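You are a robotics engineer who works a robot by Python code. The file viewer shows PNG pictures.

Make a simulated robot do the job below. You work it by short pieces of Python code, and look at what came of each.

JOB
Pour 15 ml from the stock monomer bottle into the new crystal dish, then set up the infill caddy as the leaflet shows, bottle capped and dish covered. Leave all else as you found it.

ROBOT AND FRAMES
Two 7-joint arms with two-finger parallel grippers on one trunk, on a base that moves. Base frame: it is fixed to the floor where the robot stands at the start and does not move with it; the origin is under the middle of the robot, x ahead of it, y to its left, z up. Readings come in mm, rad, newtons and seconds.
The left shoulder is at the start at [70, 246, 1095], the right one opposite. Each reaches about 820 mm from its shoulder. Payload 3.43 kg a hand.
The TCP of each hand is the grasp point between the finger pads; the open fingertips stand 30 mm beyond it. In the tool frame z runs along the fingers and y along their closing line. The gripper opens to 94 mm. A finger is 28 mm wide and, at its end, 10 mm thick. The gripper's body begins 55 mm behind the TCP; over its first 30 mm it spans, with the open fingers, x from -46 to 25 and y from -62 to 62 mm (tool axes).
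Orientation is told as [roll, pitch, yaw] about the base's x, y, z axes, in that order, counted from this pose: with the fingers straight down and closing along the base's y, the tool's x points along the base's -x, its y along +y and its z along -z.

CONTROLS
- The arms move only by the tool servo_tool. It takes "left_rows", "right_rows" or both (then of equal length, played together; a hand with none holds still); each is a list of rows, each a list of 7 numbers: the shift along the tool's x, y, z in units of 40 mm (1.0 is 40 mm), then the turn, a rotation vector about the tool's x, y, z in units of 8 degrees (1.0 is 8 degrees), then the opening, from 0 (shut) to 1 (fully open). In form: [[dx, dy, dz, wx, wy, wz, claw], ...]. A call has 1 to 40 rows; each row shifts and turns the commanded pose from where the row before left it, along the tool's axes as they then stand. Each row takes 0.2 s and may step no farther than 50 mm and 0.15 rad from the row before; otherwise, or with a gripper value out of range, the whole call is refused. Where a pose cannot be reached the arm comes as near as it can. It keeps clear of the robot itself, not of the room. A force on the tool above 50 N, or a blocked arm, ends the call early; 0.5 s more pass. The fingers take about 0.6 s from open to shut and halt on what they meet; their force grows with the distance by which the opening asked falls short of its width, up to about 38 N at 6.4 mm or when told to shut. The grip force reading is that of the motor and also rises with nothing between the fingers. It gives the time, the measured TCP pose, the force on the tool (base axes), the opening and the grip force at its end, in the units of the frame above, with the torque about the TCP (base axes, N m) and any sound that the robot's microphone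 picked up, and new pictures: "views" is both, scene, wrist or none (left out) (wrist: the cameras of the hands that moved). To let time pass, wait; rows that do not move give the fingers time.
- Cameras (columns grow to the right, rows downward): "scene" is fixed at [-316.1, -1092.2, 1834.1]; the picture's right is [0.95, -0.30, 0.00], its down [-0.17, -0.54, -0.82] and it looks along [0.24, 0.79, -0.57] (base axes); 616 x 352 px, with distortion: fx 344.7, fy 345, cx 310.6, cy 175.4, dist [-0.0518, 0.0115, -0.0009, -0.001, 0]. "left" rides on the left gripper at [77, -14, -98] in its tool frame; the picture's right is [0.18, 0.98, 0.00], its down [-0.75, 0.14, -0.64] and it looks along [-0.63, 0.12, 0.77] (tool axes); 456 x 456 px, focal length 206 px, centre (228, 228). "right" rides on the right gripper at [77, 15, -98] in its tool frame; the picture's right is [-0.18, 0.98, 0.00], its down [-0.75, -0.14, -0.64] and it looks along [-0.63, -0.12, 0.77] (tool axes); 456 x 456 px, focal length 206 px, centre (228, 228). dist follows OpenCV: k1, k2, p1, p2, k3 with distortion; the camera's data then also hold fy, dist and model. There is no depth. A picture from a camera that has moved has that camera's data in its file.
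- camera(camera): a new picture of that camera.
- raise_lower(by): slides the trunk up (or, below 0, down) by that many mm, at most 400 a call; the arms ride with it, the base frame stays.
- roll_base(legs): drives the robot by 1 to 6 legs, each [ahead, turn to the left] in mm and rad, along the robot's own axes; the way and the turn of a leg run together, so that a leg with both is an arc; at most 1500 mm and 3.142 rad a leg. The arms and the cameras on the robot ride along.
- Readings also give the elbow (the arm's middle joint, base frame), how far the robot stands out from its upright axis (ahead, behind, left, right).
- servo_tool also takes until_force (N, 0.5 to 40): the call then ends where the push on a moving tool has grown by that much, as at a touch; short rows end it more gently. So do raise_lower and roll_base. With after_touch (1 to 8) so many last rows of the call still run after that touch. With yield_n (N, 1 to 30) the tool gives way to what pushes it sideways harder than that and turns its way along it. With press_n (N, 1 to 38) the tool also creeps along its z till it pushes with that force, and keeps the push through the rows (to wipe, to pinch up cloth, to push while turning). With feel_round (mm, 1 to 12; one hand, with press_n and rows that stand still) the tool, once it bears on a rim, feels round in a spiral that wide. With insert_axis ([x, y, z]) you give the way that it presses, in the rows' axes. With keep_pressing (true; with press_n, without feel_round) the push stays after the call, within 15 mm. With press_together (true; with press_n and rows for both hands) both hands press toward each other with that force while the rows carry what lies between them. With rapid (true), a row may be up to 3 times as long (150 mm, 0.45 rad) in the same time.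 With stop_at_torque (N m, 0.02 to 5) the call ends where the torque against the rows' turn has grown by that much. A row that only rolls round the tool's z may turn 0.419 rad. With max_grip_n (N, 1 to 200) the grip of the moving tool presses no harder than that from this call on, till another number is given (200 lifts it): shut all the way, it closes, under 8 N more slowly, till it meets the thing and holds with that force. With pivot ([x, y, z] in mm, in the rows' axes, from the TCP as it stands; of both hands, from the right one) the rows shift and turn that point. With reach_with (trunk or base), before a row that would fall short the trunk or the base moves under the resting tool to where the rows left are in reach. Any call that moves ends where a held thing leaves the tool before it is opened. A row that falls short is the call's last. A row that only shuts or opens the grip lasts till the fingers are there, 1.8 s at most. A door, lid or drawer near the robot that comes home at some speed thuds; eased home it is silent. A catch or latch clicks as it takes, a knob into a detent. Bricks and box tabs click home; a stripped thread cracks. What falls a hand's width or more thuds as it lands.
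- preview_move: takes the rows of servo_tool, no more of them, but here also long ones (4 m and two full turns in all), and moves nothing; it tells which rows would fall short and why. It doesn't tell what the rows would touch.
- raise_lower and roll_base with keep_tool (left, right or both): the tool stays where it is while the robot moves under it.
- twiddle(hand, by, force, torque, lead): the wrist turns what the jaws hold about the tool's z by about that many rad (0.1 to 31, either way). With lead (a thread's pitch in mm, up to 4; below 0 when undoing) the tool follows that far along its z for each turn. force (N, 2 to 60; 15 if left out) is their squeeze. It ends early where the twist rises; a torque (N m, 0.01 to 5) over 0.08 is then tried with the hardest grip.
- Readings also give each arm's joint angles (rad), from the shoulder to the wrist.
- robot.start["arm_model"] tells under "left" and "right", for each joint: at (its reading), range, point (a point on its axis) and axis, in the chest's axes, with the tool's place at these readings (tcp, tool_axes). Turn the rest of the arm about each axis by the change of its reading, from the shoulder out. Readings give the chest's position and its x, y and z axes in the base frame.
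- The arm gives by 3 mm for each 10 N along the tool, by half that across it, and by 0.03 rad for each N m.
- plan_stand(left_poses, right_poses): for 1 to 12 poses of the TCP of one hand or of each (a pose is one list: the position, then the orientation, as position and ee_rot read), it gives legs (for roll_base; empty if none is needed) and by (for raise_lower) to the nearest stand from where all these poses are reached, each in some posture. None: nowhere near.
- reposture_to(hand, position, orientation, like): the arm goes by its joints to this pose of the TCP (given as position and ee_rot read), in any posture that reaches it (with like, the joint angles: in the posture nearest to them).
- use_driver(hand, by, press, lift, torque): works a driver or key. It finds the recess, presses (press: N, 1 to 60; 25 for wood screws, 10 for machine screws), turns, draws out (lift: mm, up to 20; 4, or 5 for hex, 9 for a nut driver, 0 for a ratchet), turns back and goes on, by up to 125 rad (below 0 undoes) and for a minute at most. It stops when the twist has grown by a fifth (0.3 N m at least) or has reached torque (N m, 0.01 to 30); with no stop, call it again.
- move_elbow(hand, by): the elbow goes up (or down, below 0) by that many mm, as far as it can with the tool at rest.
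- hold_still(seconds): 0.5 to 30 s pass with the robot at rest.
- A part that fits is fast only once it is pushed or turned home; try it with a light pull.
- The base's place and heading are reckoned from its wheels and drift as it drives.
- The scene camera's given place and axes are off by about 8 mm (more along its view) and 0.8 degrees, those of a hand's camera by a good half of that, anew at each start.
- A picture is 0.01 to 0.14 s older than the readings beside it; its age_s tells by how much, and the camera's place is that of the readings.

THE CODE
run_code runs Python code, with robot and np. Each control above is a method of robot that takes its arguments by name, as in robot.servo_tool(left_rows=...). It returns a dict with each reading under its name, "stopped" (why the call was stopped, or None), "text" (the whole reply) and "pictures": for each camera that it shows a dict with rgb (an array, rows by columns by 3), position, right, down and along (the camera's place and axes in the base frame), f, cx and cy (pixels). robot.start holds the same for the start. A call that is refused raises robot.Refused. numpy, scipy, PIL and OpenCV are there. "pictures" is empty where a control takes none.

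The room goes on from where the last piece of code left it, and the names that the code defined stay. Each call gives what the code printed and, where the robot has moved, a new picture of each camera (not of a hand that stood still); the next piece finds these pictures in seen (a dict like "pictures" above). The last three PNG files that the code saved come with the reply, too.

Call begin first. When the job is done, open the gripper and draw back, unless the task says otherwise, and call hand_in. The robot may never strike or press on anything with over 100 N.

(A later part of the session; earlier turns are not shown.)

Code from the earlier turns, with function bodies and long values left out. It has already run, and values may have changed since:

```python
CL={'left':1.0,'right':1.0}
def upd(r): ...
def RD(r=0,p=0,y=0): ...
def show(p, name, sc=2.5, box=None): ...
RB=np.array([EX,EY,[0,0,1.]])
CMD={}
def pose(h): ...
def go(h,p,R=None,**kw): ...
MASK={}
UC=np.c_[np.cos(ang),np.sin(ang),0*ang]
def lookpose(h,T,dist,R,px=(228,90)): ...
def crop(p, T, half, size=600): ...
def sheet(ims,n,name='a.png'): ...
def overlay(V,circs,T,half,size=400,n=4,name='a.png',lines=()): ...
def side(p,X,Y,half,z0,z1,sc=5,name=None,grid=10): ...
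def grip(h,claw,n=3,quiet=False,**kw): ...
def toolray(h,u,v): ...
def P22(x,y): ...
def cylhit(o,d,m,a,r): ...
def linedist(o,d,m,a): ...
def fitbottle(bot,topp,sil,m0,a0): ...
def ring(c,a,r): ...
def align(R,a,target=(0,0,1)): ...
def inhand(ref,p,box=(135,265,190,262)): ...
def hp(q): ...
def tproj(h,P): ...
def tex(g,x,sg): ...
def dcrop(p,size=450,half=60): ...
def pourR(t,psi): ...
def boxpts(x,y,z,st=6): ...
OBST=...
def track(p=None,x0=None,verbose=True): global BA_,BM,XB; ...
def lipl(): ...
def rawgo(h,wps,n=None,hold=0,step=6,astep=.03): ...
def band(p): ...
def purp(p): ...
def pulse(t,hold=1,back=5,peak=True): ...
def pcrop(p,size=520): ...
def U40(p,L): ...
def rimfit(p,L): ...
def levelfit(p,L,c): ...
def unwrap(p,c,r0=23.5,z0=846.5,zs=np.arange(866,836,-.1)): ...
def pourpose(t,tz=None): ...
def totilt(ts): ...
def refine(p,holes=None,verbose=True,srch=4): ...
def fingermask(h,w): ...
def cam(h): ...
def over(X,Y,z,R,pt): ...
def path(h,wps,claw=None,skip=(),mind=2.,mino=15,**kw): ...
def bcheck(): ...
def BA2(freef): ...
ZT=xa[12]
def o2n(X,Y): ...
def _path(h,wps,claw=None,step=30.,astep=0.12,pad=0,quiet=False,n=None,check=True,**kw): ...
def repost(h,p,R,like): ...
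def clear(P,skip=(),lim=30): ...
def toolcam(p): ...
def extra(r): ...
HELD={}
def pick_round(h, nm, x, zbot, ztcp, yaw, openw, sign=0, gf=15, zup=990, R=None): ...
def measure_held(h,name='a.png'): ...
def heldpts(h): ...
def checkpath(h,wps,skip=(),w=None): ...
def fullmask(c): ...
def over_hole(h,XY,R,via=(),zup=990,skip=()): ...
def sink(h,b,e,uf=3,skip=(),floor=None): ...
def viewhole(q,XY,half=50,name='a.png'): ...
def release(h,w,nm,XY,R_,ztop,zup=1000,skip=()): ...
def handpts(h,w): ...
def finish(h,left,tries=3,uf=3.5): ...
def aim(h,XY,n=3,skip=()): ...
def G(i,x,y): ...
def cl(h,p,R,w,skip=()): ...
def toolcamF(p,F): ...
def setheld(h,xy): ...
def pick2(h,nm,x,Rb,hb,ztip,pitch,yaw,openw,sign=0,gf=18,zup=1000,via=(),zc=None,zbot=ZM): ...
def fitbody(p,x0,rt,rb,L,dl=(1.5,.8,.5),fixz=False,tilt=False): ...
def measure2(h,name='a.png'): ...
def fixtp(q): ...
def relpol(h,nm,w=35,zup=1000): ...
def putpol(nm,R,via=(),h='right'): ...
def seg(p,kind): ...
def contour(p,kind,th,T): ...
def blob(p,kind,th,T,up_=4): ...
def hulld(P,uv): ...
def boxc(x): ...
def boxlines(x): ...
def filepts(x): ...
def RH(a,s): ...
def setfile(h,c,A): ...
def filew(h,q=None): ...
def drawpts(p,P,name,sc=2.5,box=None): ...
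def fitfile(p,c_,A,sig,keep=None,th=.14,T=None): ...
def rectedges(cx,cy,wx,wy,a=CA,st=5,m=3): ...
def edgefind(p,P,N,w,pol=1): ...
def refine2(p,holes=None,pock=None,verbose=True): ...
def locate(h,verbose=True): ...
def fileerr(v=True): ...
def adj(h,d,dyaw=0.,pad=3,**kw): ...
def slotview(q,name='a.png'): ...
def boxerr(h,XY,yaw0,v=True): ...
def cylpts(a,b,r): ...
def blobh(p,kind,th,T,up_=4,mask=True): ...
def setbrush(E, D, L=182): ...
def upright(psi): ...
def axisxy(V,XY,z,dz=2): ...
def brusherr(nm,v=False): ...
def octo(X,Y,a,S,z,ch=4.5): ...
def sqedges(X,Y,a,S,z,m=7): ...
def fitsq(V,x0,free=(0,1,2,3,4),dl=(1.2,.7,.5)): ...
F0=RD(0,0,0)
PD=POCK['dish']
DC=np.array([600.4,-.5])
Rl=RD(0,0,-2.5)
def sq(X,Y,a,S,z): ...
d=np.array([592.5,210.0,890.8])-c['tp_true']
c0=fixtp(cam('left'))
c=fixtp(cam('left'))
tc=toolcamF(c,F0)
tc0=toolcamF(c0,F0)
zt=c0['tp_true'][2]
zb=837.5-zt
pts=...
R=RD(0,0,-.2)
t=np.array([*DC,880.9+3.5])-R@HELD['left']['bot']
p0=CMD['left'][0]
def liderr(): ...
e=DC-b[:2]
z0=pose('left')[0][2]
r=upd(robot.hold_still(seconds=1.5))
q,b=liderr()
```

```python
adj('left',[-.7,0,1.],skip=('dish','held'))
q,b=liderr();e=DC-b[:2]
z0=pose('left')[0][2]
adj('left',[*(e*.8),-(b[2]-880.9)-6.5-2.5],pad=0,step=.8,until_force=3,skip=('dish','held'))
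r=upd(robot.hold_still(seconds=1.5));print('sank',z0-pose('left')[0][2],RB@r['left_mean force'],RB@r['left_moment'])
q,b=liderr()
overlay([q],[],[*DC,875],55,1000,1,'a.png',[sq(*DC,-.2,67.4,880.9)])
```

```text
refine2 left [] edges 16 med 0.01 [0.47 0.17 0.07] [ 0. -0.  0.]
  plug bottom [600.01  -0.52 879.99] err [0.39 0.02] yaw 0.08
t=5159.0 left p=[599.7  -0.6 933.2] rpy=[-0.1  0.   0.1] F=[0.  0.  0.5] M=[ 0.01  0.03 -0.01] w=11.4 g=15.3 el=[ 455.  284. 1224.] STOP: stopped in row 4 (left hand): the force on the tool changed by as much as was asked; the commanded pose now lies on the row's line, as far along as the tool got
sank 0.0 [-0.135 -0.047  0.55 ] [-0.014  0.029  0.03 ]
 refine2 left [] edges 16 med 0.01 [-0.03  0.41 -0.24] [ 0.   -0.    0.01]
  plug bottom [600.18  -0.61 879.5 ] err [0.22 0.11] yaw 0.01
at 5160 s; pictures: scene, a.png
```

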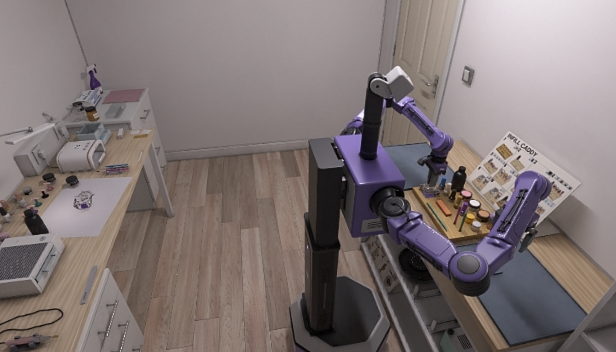

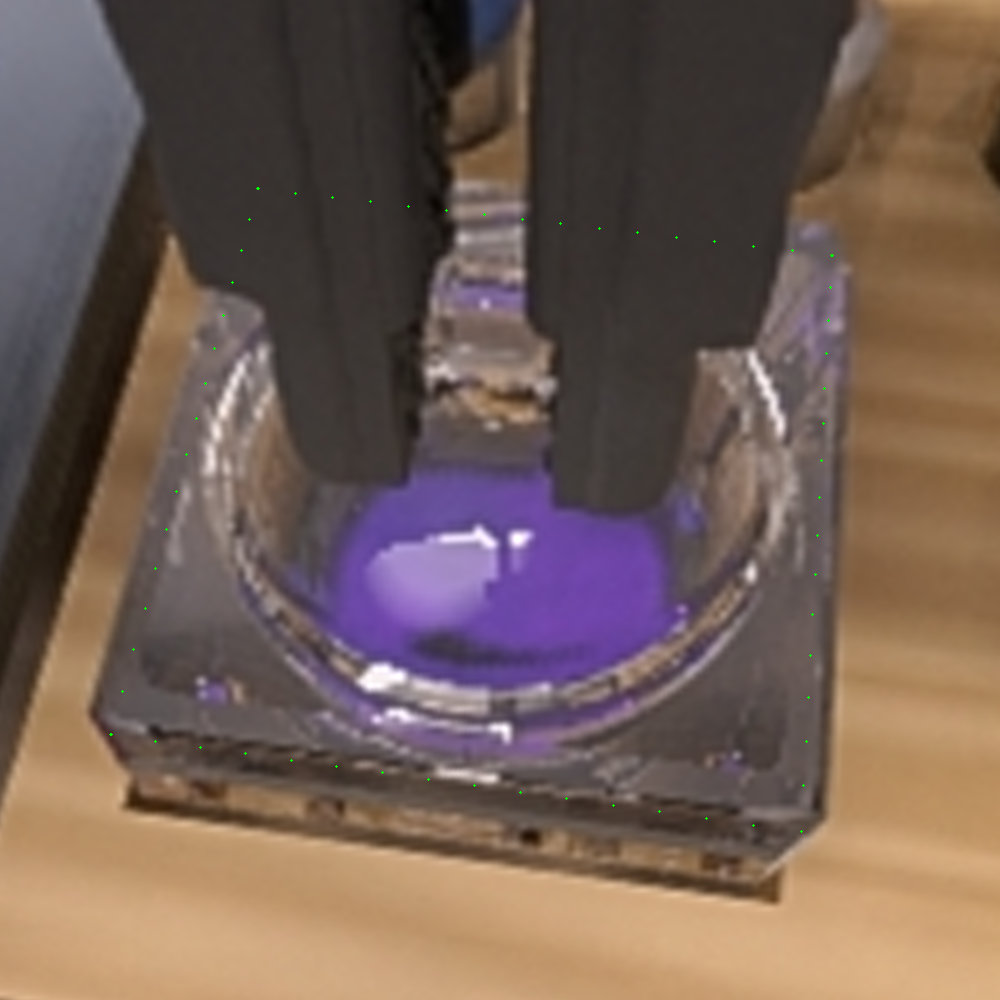

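```python
grip('left',30/94,6);HELD.pop('left');TL=CMD['left'][0].copy()
adj('left',[0,0,35],pad=3,step=6,skip=('dish',))
OBST['lid']=(*DC,48,895);OBST['knob']=(*DC,9,914)
SV=[]
c=cam('left');MASK['left']=fingermask('left',c['w']);SV.append(fixtp(refine2(c)))
for T,R,dist,px in [((600,0,885),RD(0,-60,-90),190,(228,130)),((600,0,885),RD(0,-72,-90),200,(228,130))]:
    p,cp=lookpose('left',T,dist,R,px);print(p.round(0),cp.round(0),cl('left',p,R,94))
```

```text
t=5162.0 left p=[600.   -0.3 933. ] rpy=[0.  0.  0.1] F=[-0.7  0.4 -0.4] M=[ 0.01 -0.03 -0.03] w=30.3 g=0.1 el=[ 455.  289. 1226.] 
 refine2 left [] edges 32 med 0.11 [ 1.29  3.4  -0.78] [ 0.01 -0.01 -0.02]
[601.  69. 955.] [591. 183. 937.] {'bluec': 24.4}
[601.  92. 939.] [590. 199. 898.] {}
at 5164 s; pictures: scene, left
```

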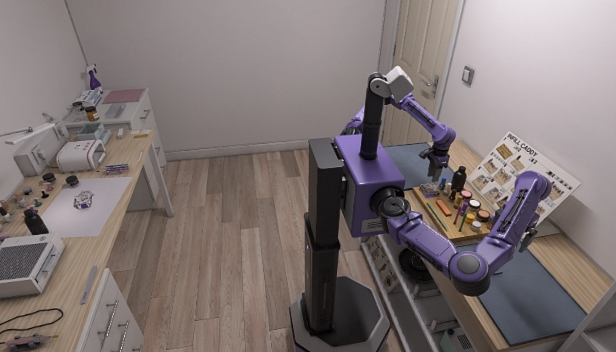

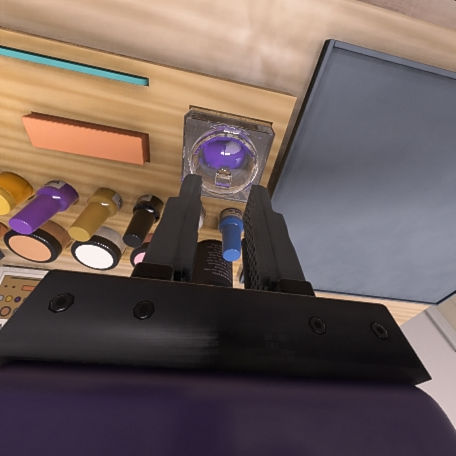

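```python
Rv=RD(0,-72,-90)
path('left',[([600,60,1010],None),([605,90,1000],RD(0,-30,-80)),([605,80,980],Rv),([605,68,938],None)],claw=40/94,pad=3,step=20,astep=.1)
c=fixtp(cam('left'));SV.append(c);print(c['position'])
side(c,600.4,-.5,50,850,925,13,'a.png',5);show(c,'b.png',2)
```

```text
t=5170.6 left p=[603.9  68.4 937.9] rpy=[  0.1 -71.9 -90.1] F=[ 0.1  0.3 -0.4] M=[ 0.01 -0.02  0.01] w=40.4 g=0.0 el=[ 325.  405. 1092.] 
[595.314 176.13  895.658]
at 5171 s; pictures: scene, left, a.png, b.png
```

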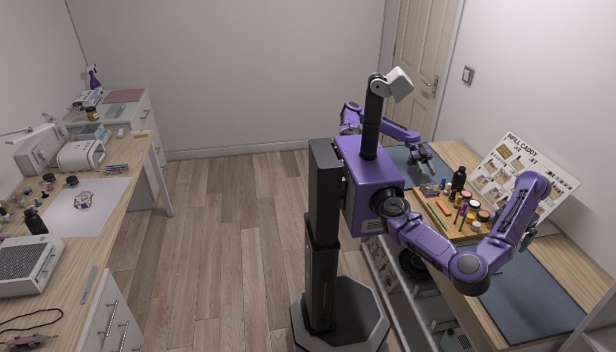

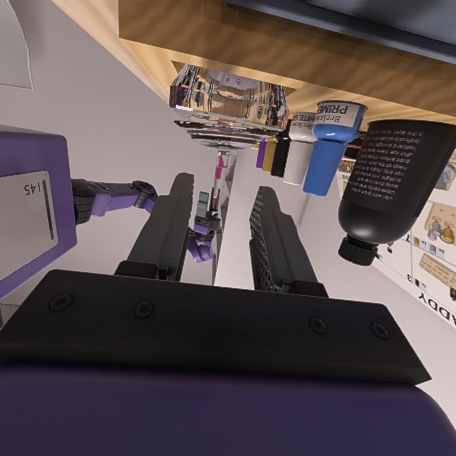

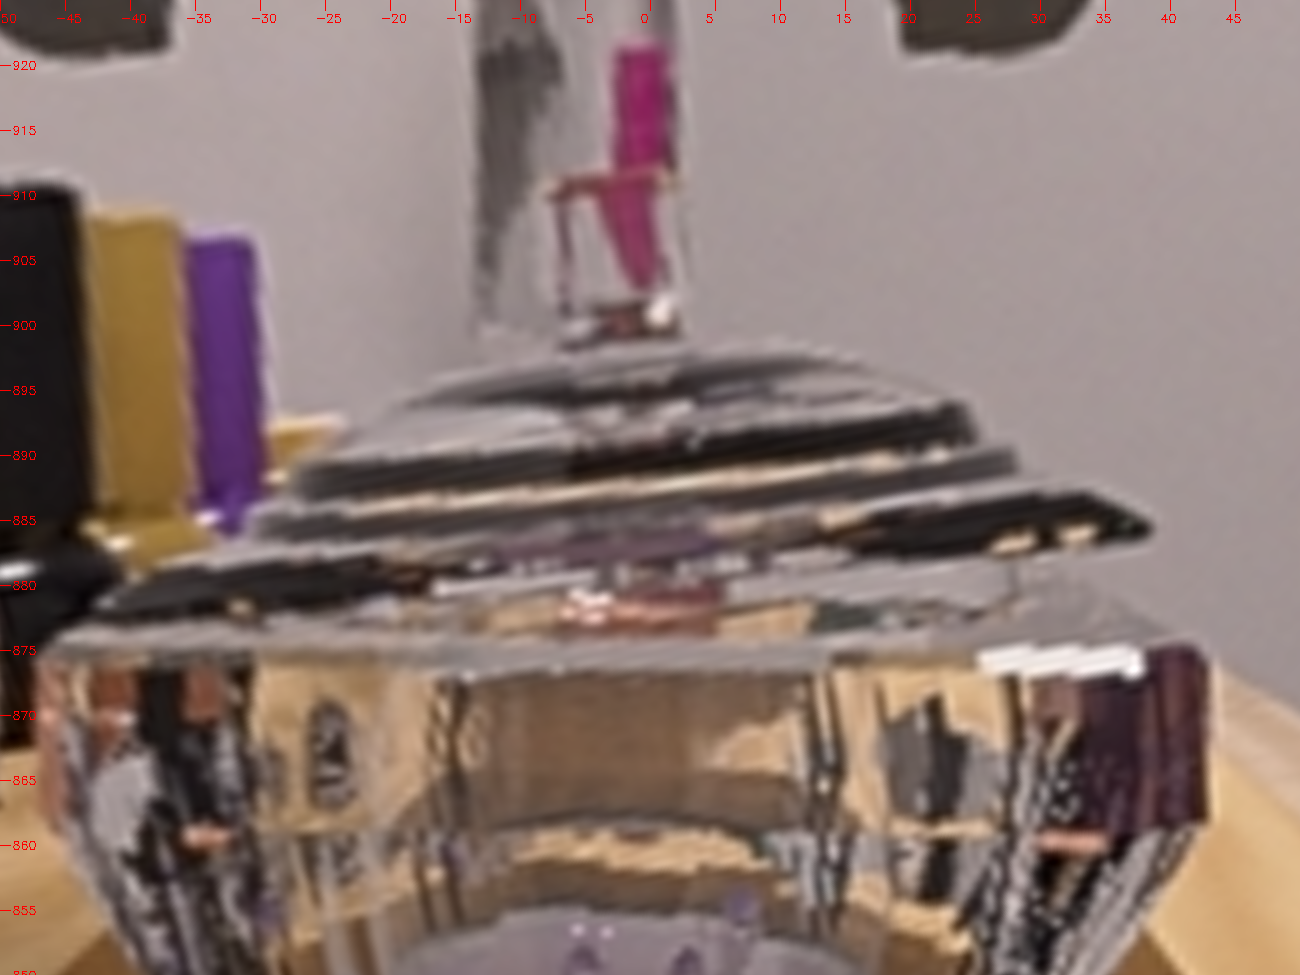

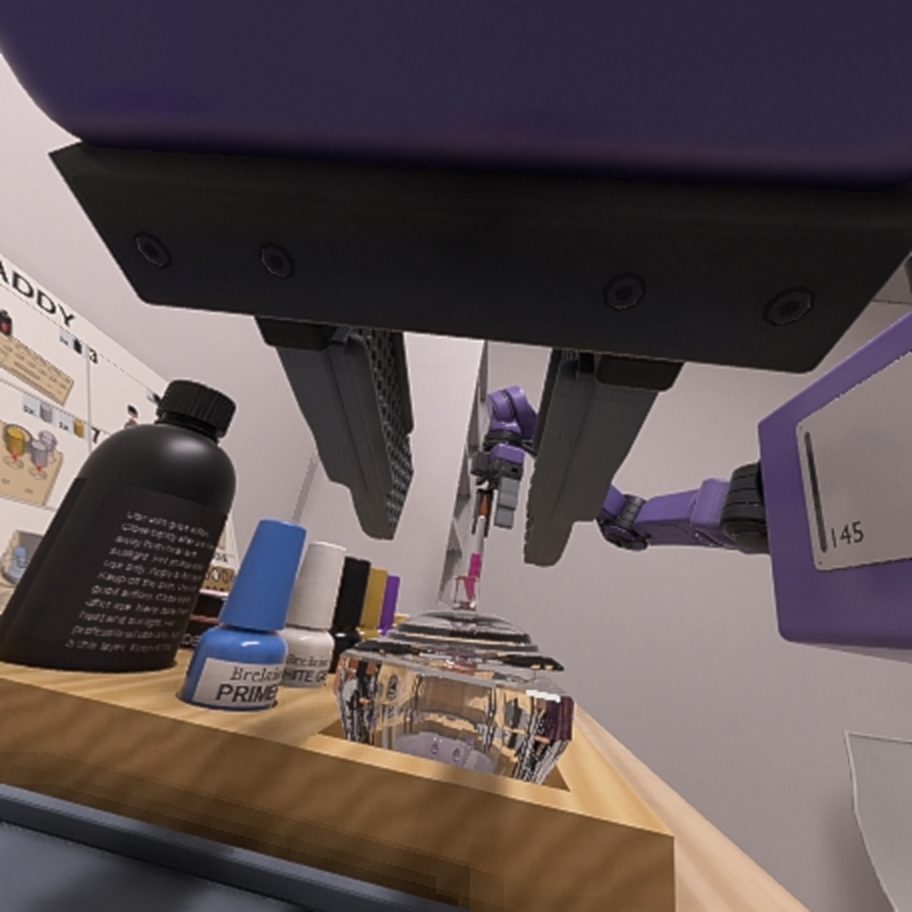

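```python
R=RD(0,0,-.2)
path('left',[([605,80,980],None),([605,90,1000],RD(0,-30,-80)),([601,0,1000],R),([601.3,-.8,955],None)],claw=30/94,pad=3,step=20,astep=.1,quiet=True)
c=cam('left');keep={k:OBST.pop(k) for k in('dish','lid','knob')};MASK['left']=fullmask(c);OBST.update(keep);q=fixtp(refine2(c));print(q['tp_true'],CMD['left'][0])
overlay([q],[],[*DC,885],55,1000,1,'a.png',[octo(*DC,-.2,72,880.7),sq(601.5,-.5,0,12,910.5)])
```

```text
refine2 left [] edges 29 med 0.10 [ 1.21  2.03 -0.11] [ 0.   -0.02  0.01]
[601.157   2.025 953.775] [600.967  -0.584 954.76 ]
at 5177 s; pictures: scene, left, a.png
```

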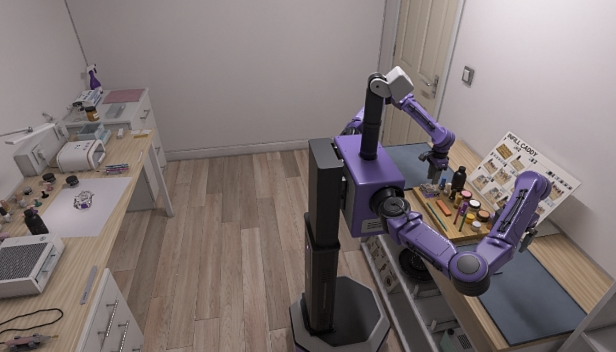

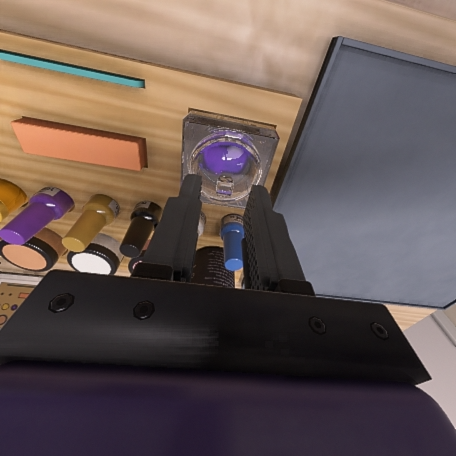

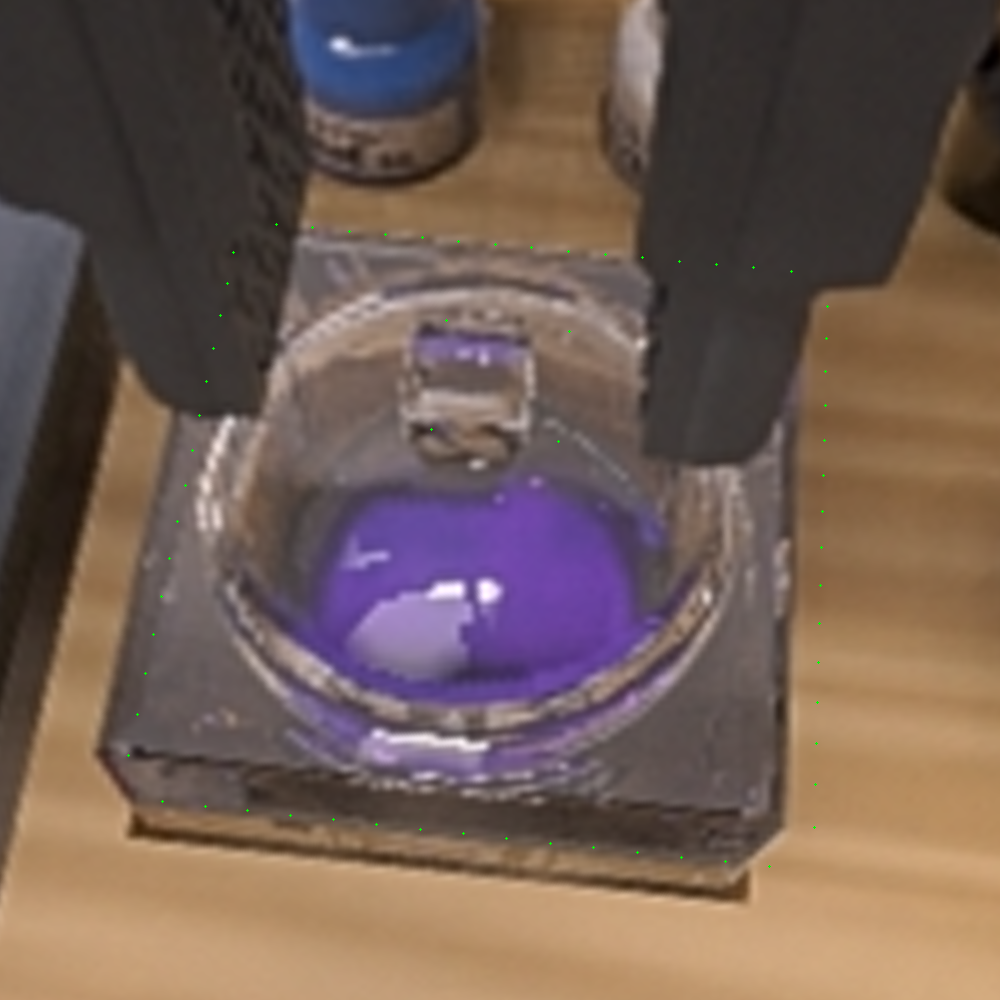

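```python
SK=('dish','lid','knob','held')
r=adj('left',[.3,-.2,-22.3],pad=2,step=2.5,until_force=3,skip=SK);assert not r['stopped']
grip('left',0,7,max_grip_n=14)
def mf():
    r=upd(robot.hold_still(seconds=1.5));F=RB@r['left_mean force'];print('  p',pose('left')[0].round(1),'F',F.round(2));return F
def nudge(d):
    p,R=CMD['left'];dt=R.T@np.array(d,float)/40;r=upd(robot.servo_tool(left_rows=[[*dt,0,0,0,CL['left']]]+[[0,0,0,0,0,0,CL['left']]]*2));CMD['left']=(p+np.array(d,float),R);return r
F=mf()
for i in range(5):
    nudge([.5,0,-.2]);F=mf()
    if F[0]<-.9 or F[2]>4: break
c=fixtp(cam('left'));overlay([c],[],[*DC,885],55,900,1,'a.png')
```

```text
t=5182.5 left p=[601.3  -0.8 932.1] rpy=[ 0.2 -0.1 -0.3] F=[-0.2  0.4  0.1] M=[ 0.01  0.03 -0.01] w=11.3 g=14.8 el=[ 454.  283. 1232.] 
  p [601.3  -0.7 932. ] F [-0.28  1.19  0.29]
  p [601.3  -0.8 932.1] F [0.03 0.94 0.34]
  p [601.3  -0.8 932.1] F [-0.08  0.67  0.17]
  p [601.9   0.5 932.8] F [-1.59  0.5   0.33]
at 5191 s; pictures: scene, left, a.png
```

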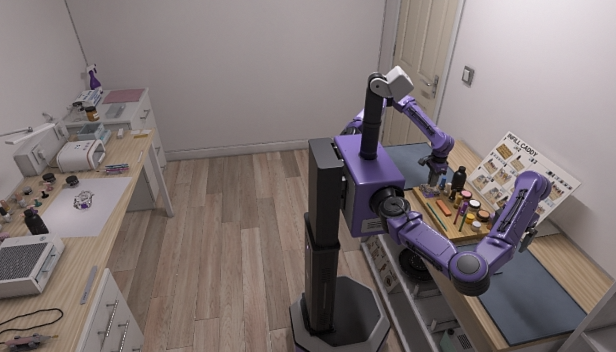

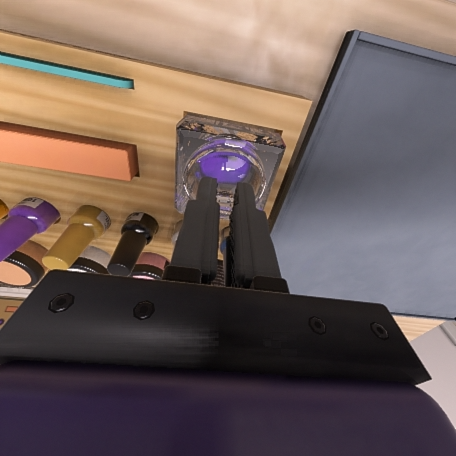

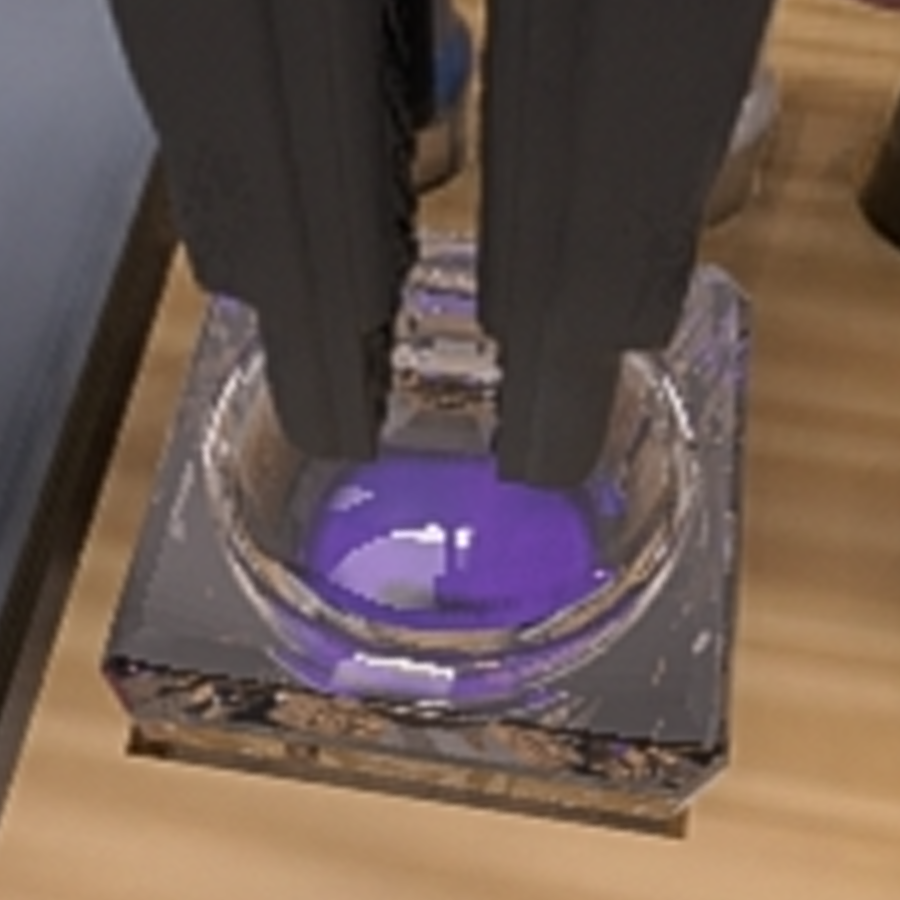

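```python
for i in range(7):
    nudge([-.45 if F[0]<-.6 else 0,np.clip(F[1]*.2,-.3,.3),-.7]);F=mf()
    if F[2]>4.5: break
c=fixtp(cam('left'));overlay([c],[],[*DC,885],55,900,1,'a.png');print(c['tp_true'])
```

```text
p [601.8   0.4 932.5] F [-0.25  0.36  2.45]
  p [601.7   0.4 932.5] F [0.03 0.46 2.99]
  p [601.7   0.3 932.4] F [0.12 0.62 5.13]
[601.915  -1.049 931.4  ]
at 5197 s; pictures: scene, a.png
```

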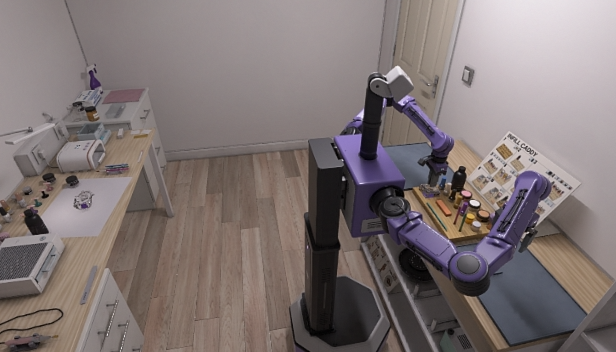

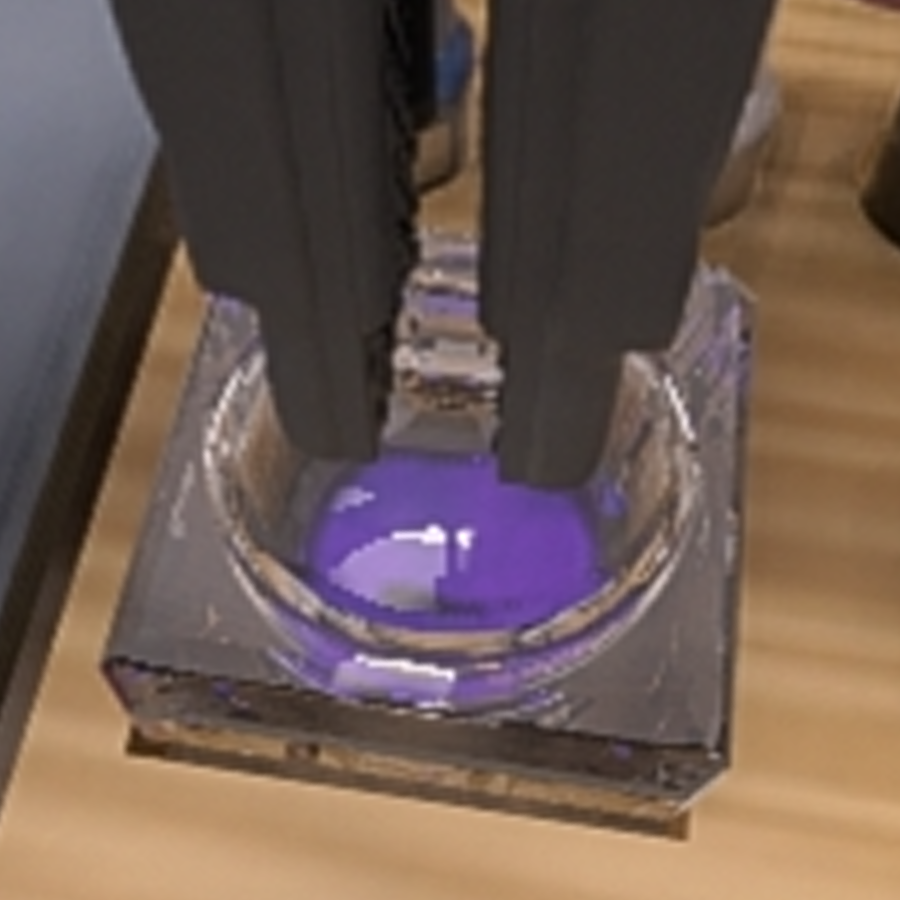

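```python
nudge([.3,0,1.3]);F=mf()
grip('left',30/94,6)
adj('left',[0,0,35],pad=3,step=6,skip=SK)
ct=fixtp(cam('left'));overlay([ct],[],[*DC,885],55,900,1,'b.png')
def sideview(name='a.png',z=930):
    path('left',[([600,60,1010],None),([605,90,1000],RD(0,-30,-80)),([605,80,980],Rv),([605,75,z],None)],claw=40/94,pad=3,step=20,astep=.1,quiet=True)
    c=fixtp(cam('left'));print(c['position']);side(c,600.4,-.5,50,850,925,13,name,5);return c
SV.append(sideview())
```

```text
p [601.7   0.3 932.4] F [0.05 0.36 2.88]
t=5201.0 left p=[602.2  -0.9 930.4] rpy=[ 0.1 -0.2 -0.3] F=[-0.5  0.   0.6] M=[ 0.02  0.03 -0.01] w=30.5 g=0.0 el=[ 455.  279. 1234.] 
[593.233 181.625 887.299]
at 5210 s; pictures: scene, left, b.png, a.png
```

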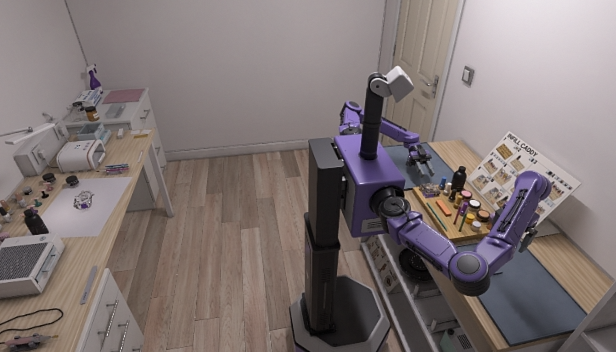

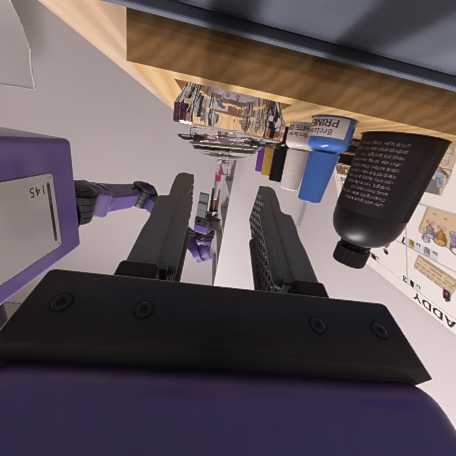

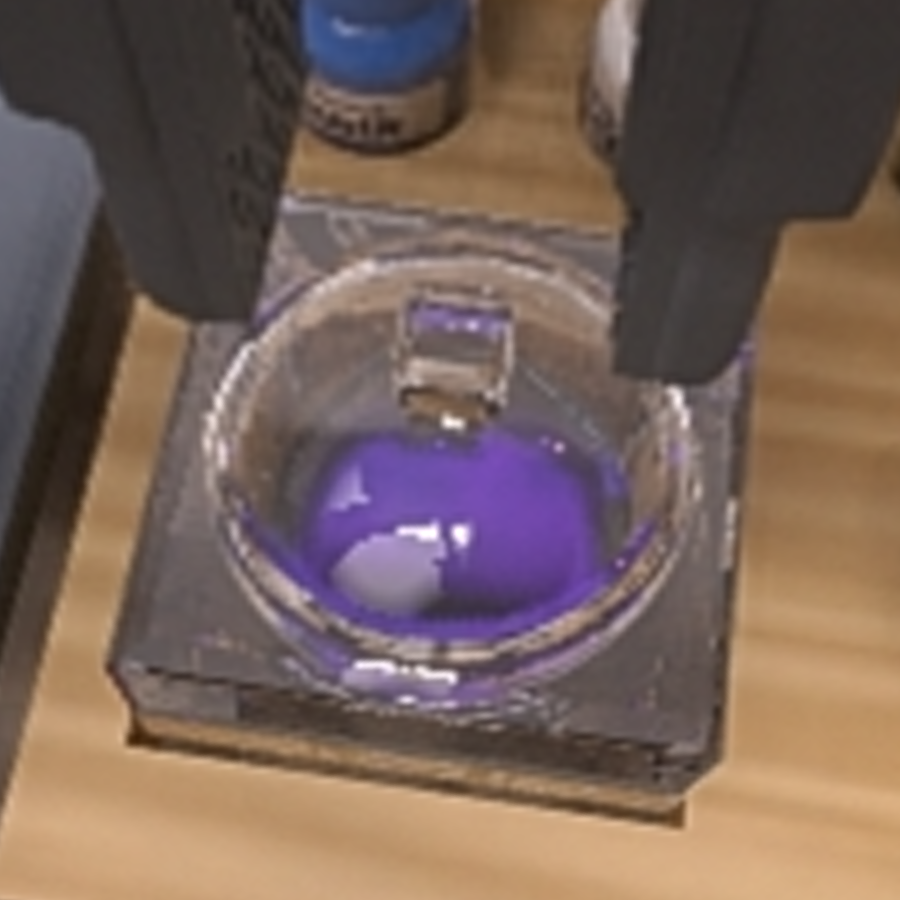

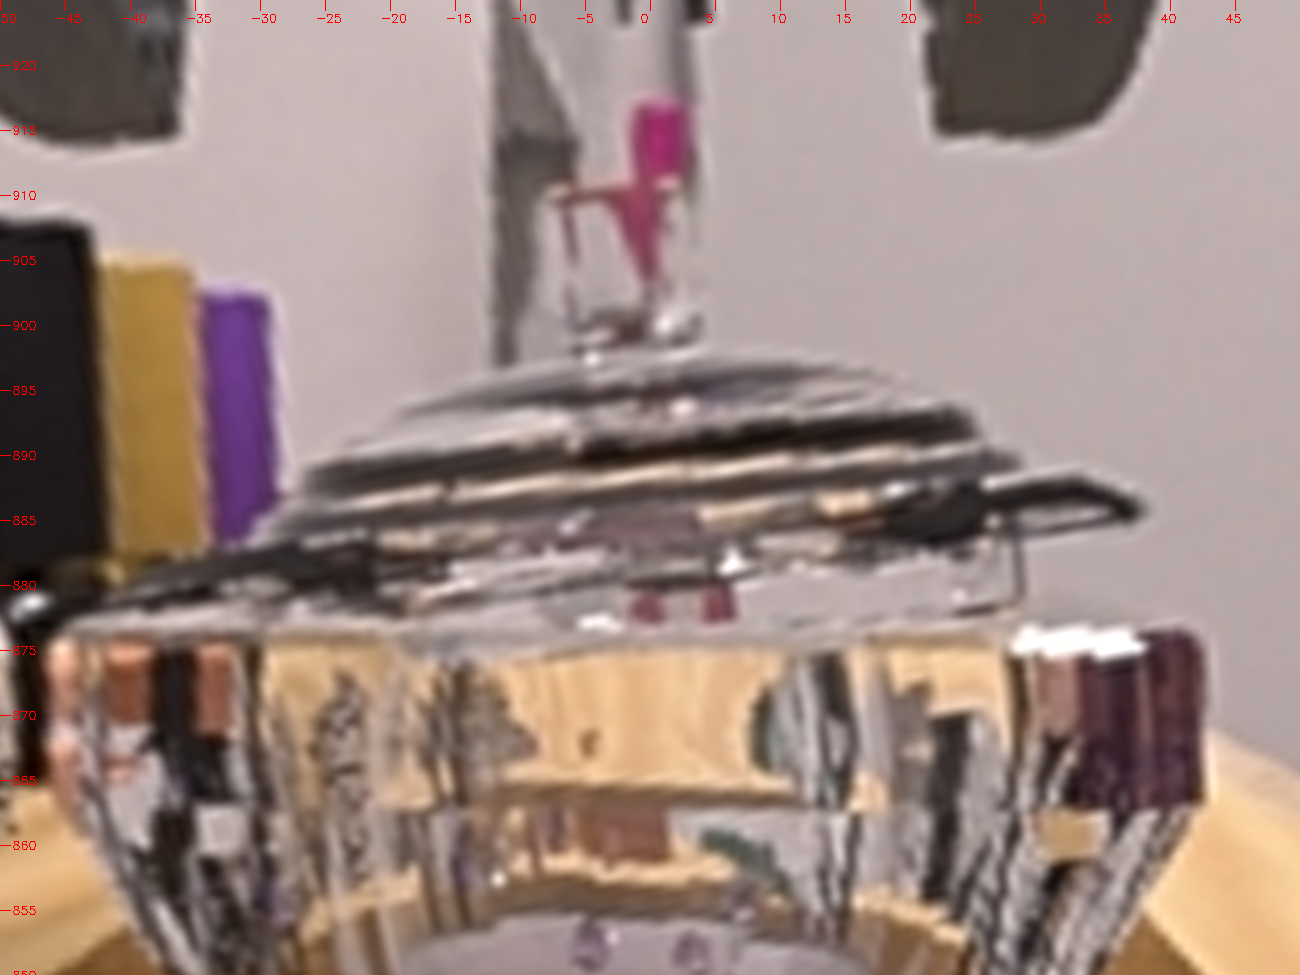

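```python
R9=RD(0,0,-90)
path('left',[([605,80,985],None),([603,20,990],R9),([603,-.5,955],None)],claw=30/94,pad=1,step=20,astep=.1,quiet=True)
r=go('left',[603,-.5,932.5],R9,step=3,until_force=3,pad=3,skip=SK)
c=fixtp(cam('left'));print(c['tp_true']);overlay([c],[],[*DC,892],50,1000,1,'a.png',[sq(602.5,-.5,0,12,910.5)])
```

```text
t=5216.5 left p=[602.6  -1.  930.7] rpy=[  0.   -0.2 -89.9] F=[-0.7 -0.4  0.3] M=[ 0.01 -0.03  0.03] w=29.6 g=0.1 el=[ 457.  285. 1221.] 
[601.858  -0.55  931.389]
at 5217 s; pictures: scene, left, a.png
```

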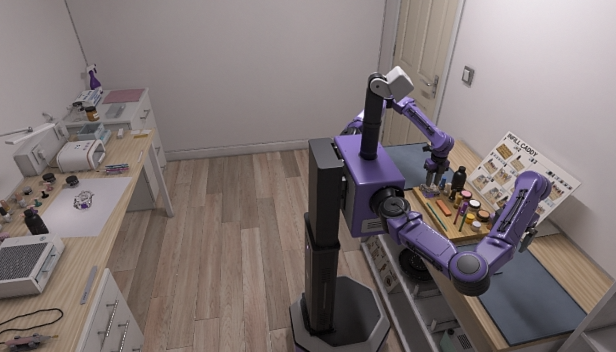

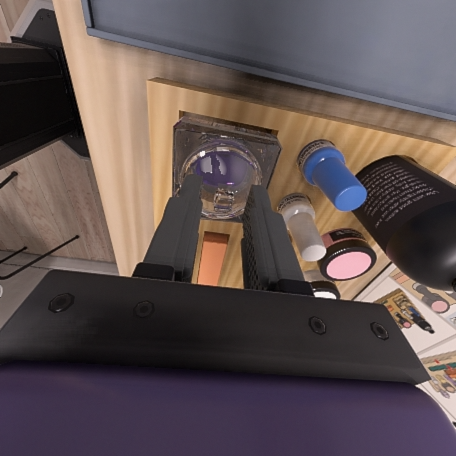

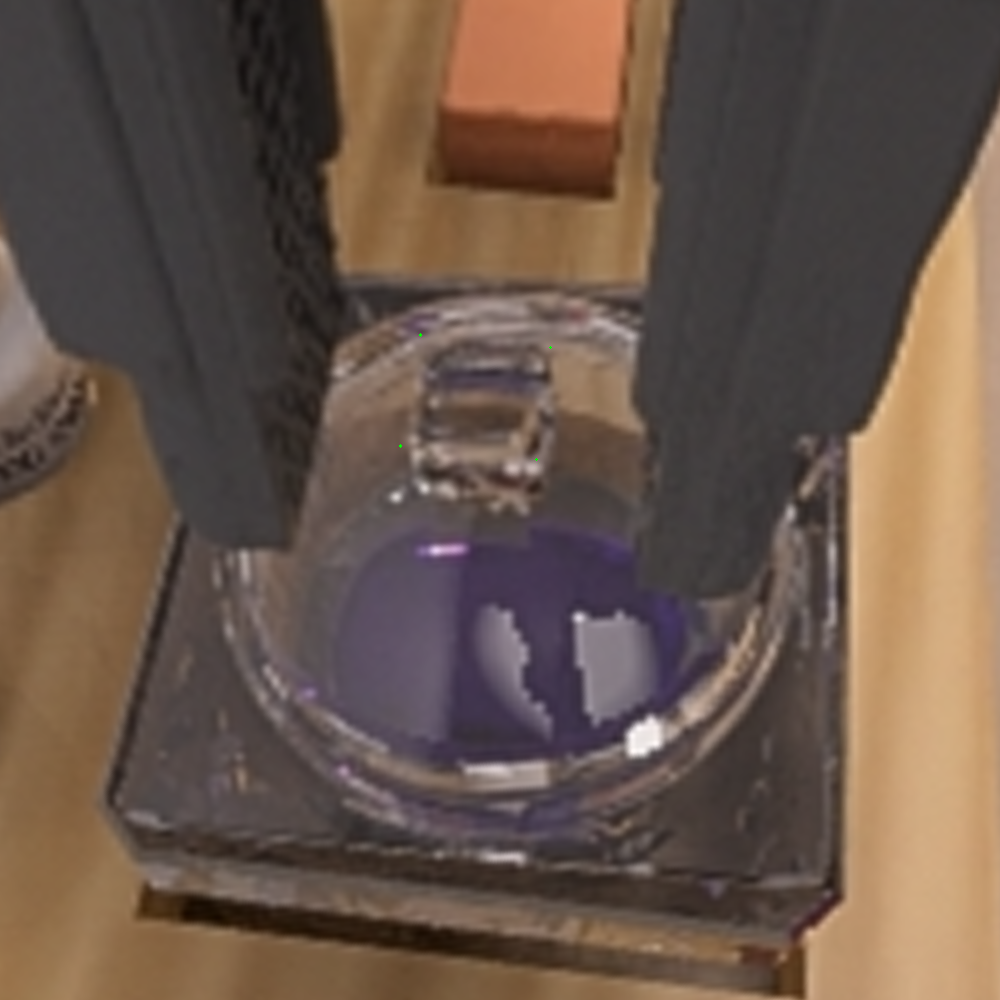

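```python
ims=[crop(c,[*DC,892],50,600)]
for d in (6.5,2,2):
    r=adj('left',[d,0,0],pad=2,step=.8,until_force=2.5,skip=SK);F=mf()
    c=fixtp(cam('left'));print(c['tp_true']);ims.append(crop(c,[*DC,892],50,600))
    if r['stopped'] or F[0]<-1.2: break
sheet(ims,2,'a.png')
```

```text
p [609.2   1.1 932.3] F [-0.02 -0.07  0.16]
[608.785  -0.079 932.311]
  p [610.2  -0.6 932. ] F [-0.32 -0.21 -0.11]
[610.829   0.499 933.417]
  p [611.6  -0.5 932.1] F [-1.19  0.23  0.67]
[612.459   0.149 931.288]
at 5226 s; pictures: scene, left, a.png
```

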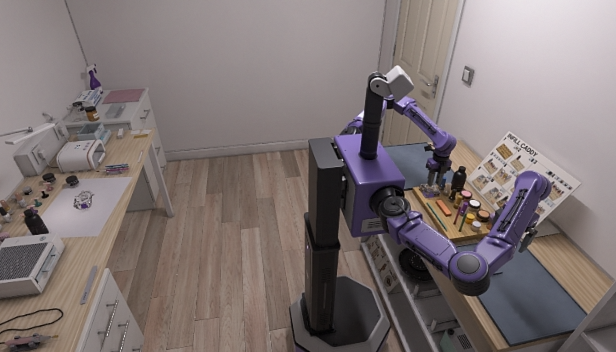

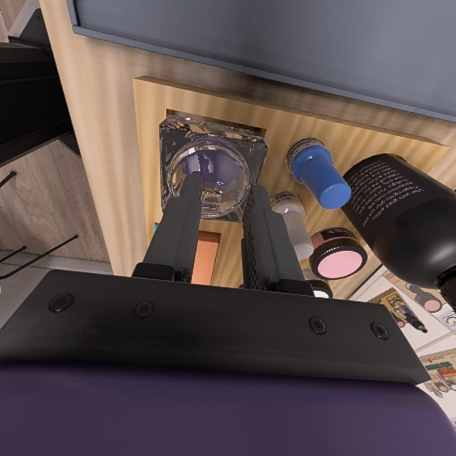

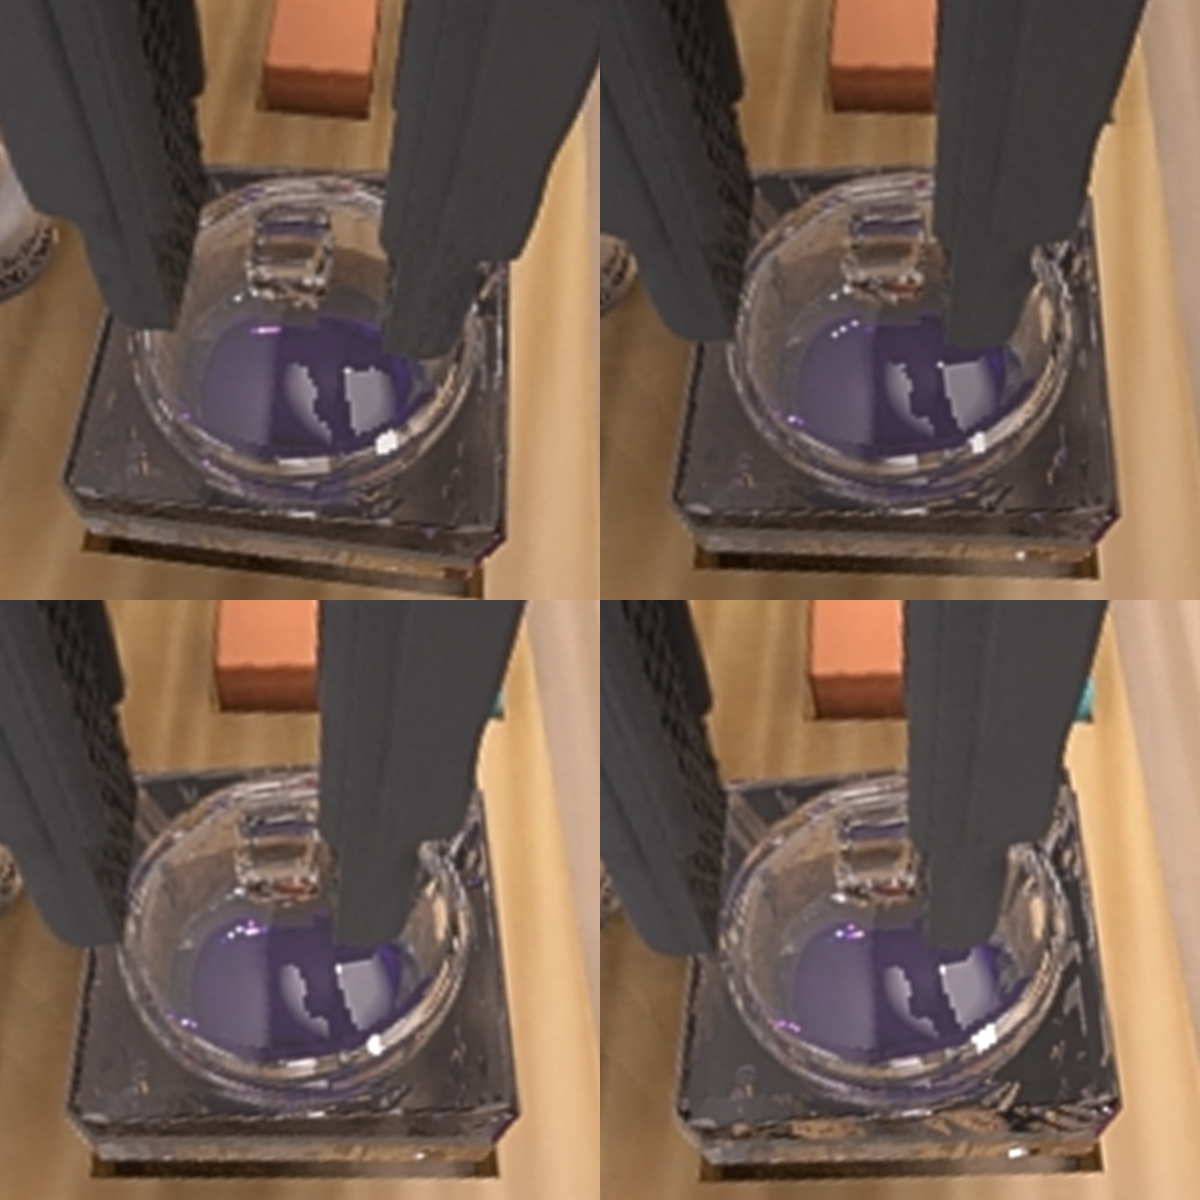

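```python
r=adj('left',[-9,0,0],pad=3,step=.7,skip=SK);print(r['text'][-300:])
c=fixtp(cam('left'));overlay([c],[],[*DC,892],50,1000,1,'b.png',[sq(602.5,-.5,0,12,910.5)])
adj('left',[0,0,35],pad=0,step=8,skip=SK)
def sideview(name='a.png',z=930):
    path('left',[([604,40,990],RD(0,0,-90)),([605,80,980],Rv),([605,75,z],None)],claw=40/94,pad=3,step=20,astep=.1,quiet=True)
    c=fixtp(cam('left'));print(c['position']);side(c,600.4,-.5,50,850,925,13,name,5);return c
SV.append(sideview())
```

```text
about the tool's z of: [3.84, -4.189]
trunk travel left (down, up): [-675.0, 165.0]
robot x, y, heading: [161.4, -139.5, -0.13]
stands out: [480.0, 272.0, 484.0, 590.0]
chest position: [162.6, -140.0, 1096.7]
chest axes: [[0.9918, -0.1281, -0.0001], [0.1281, 0.9918, 0.0001], [0.0001, -0.0001, 1.0]]
[594.989 182.728 889.424]
at 5235 s; pictures: scene, left, b.png, a.png
```

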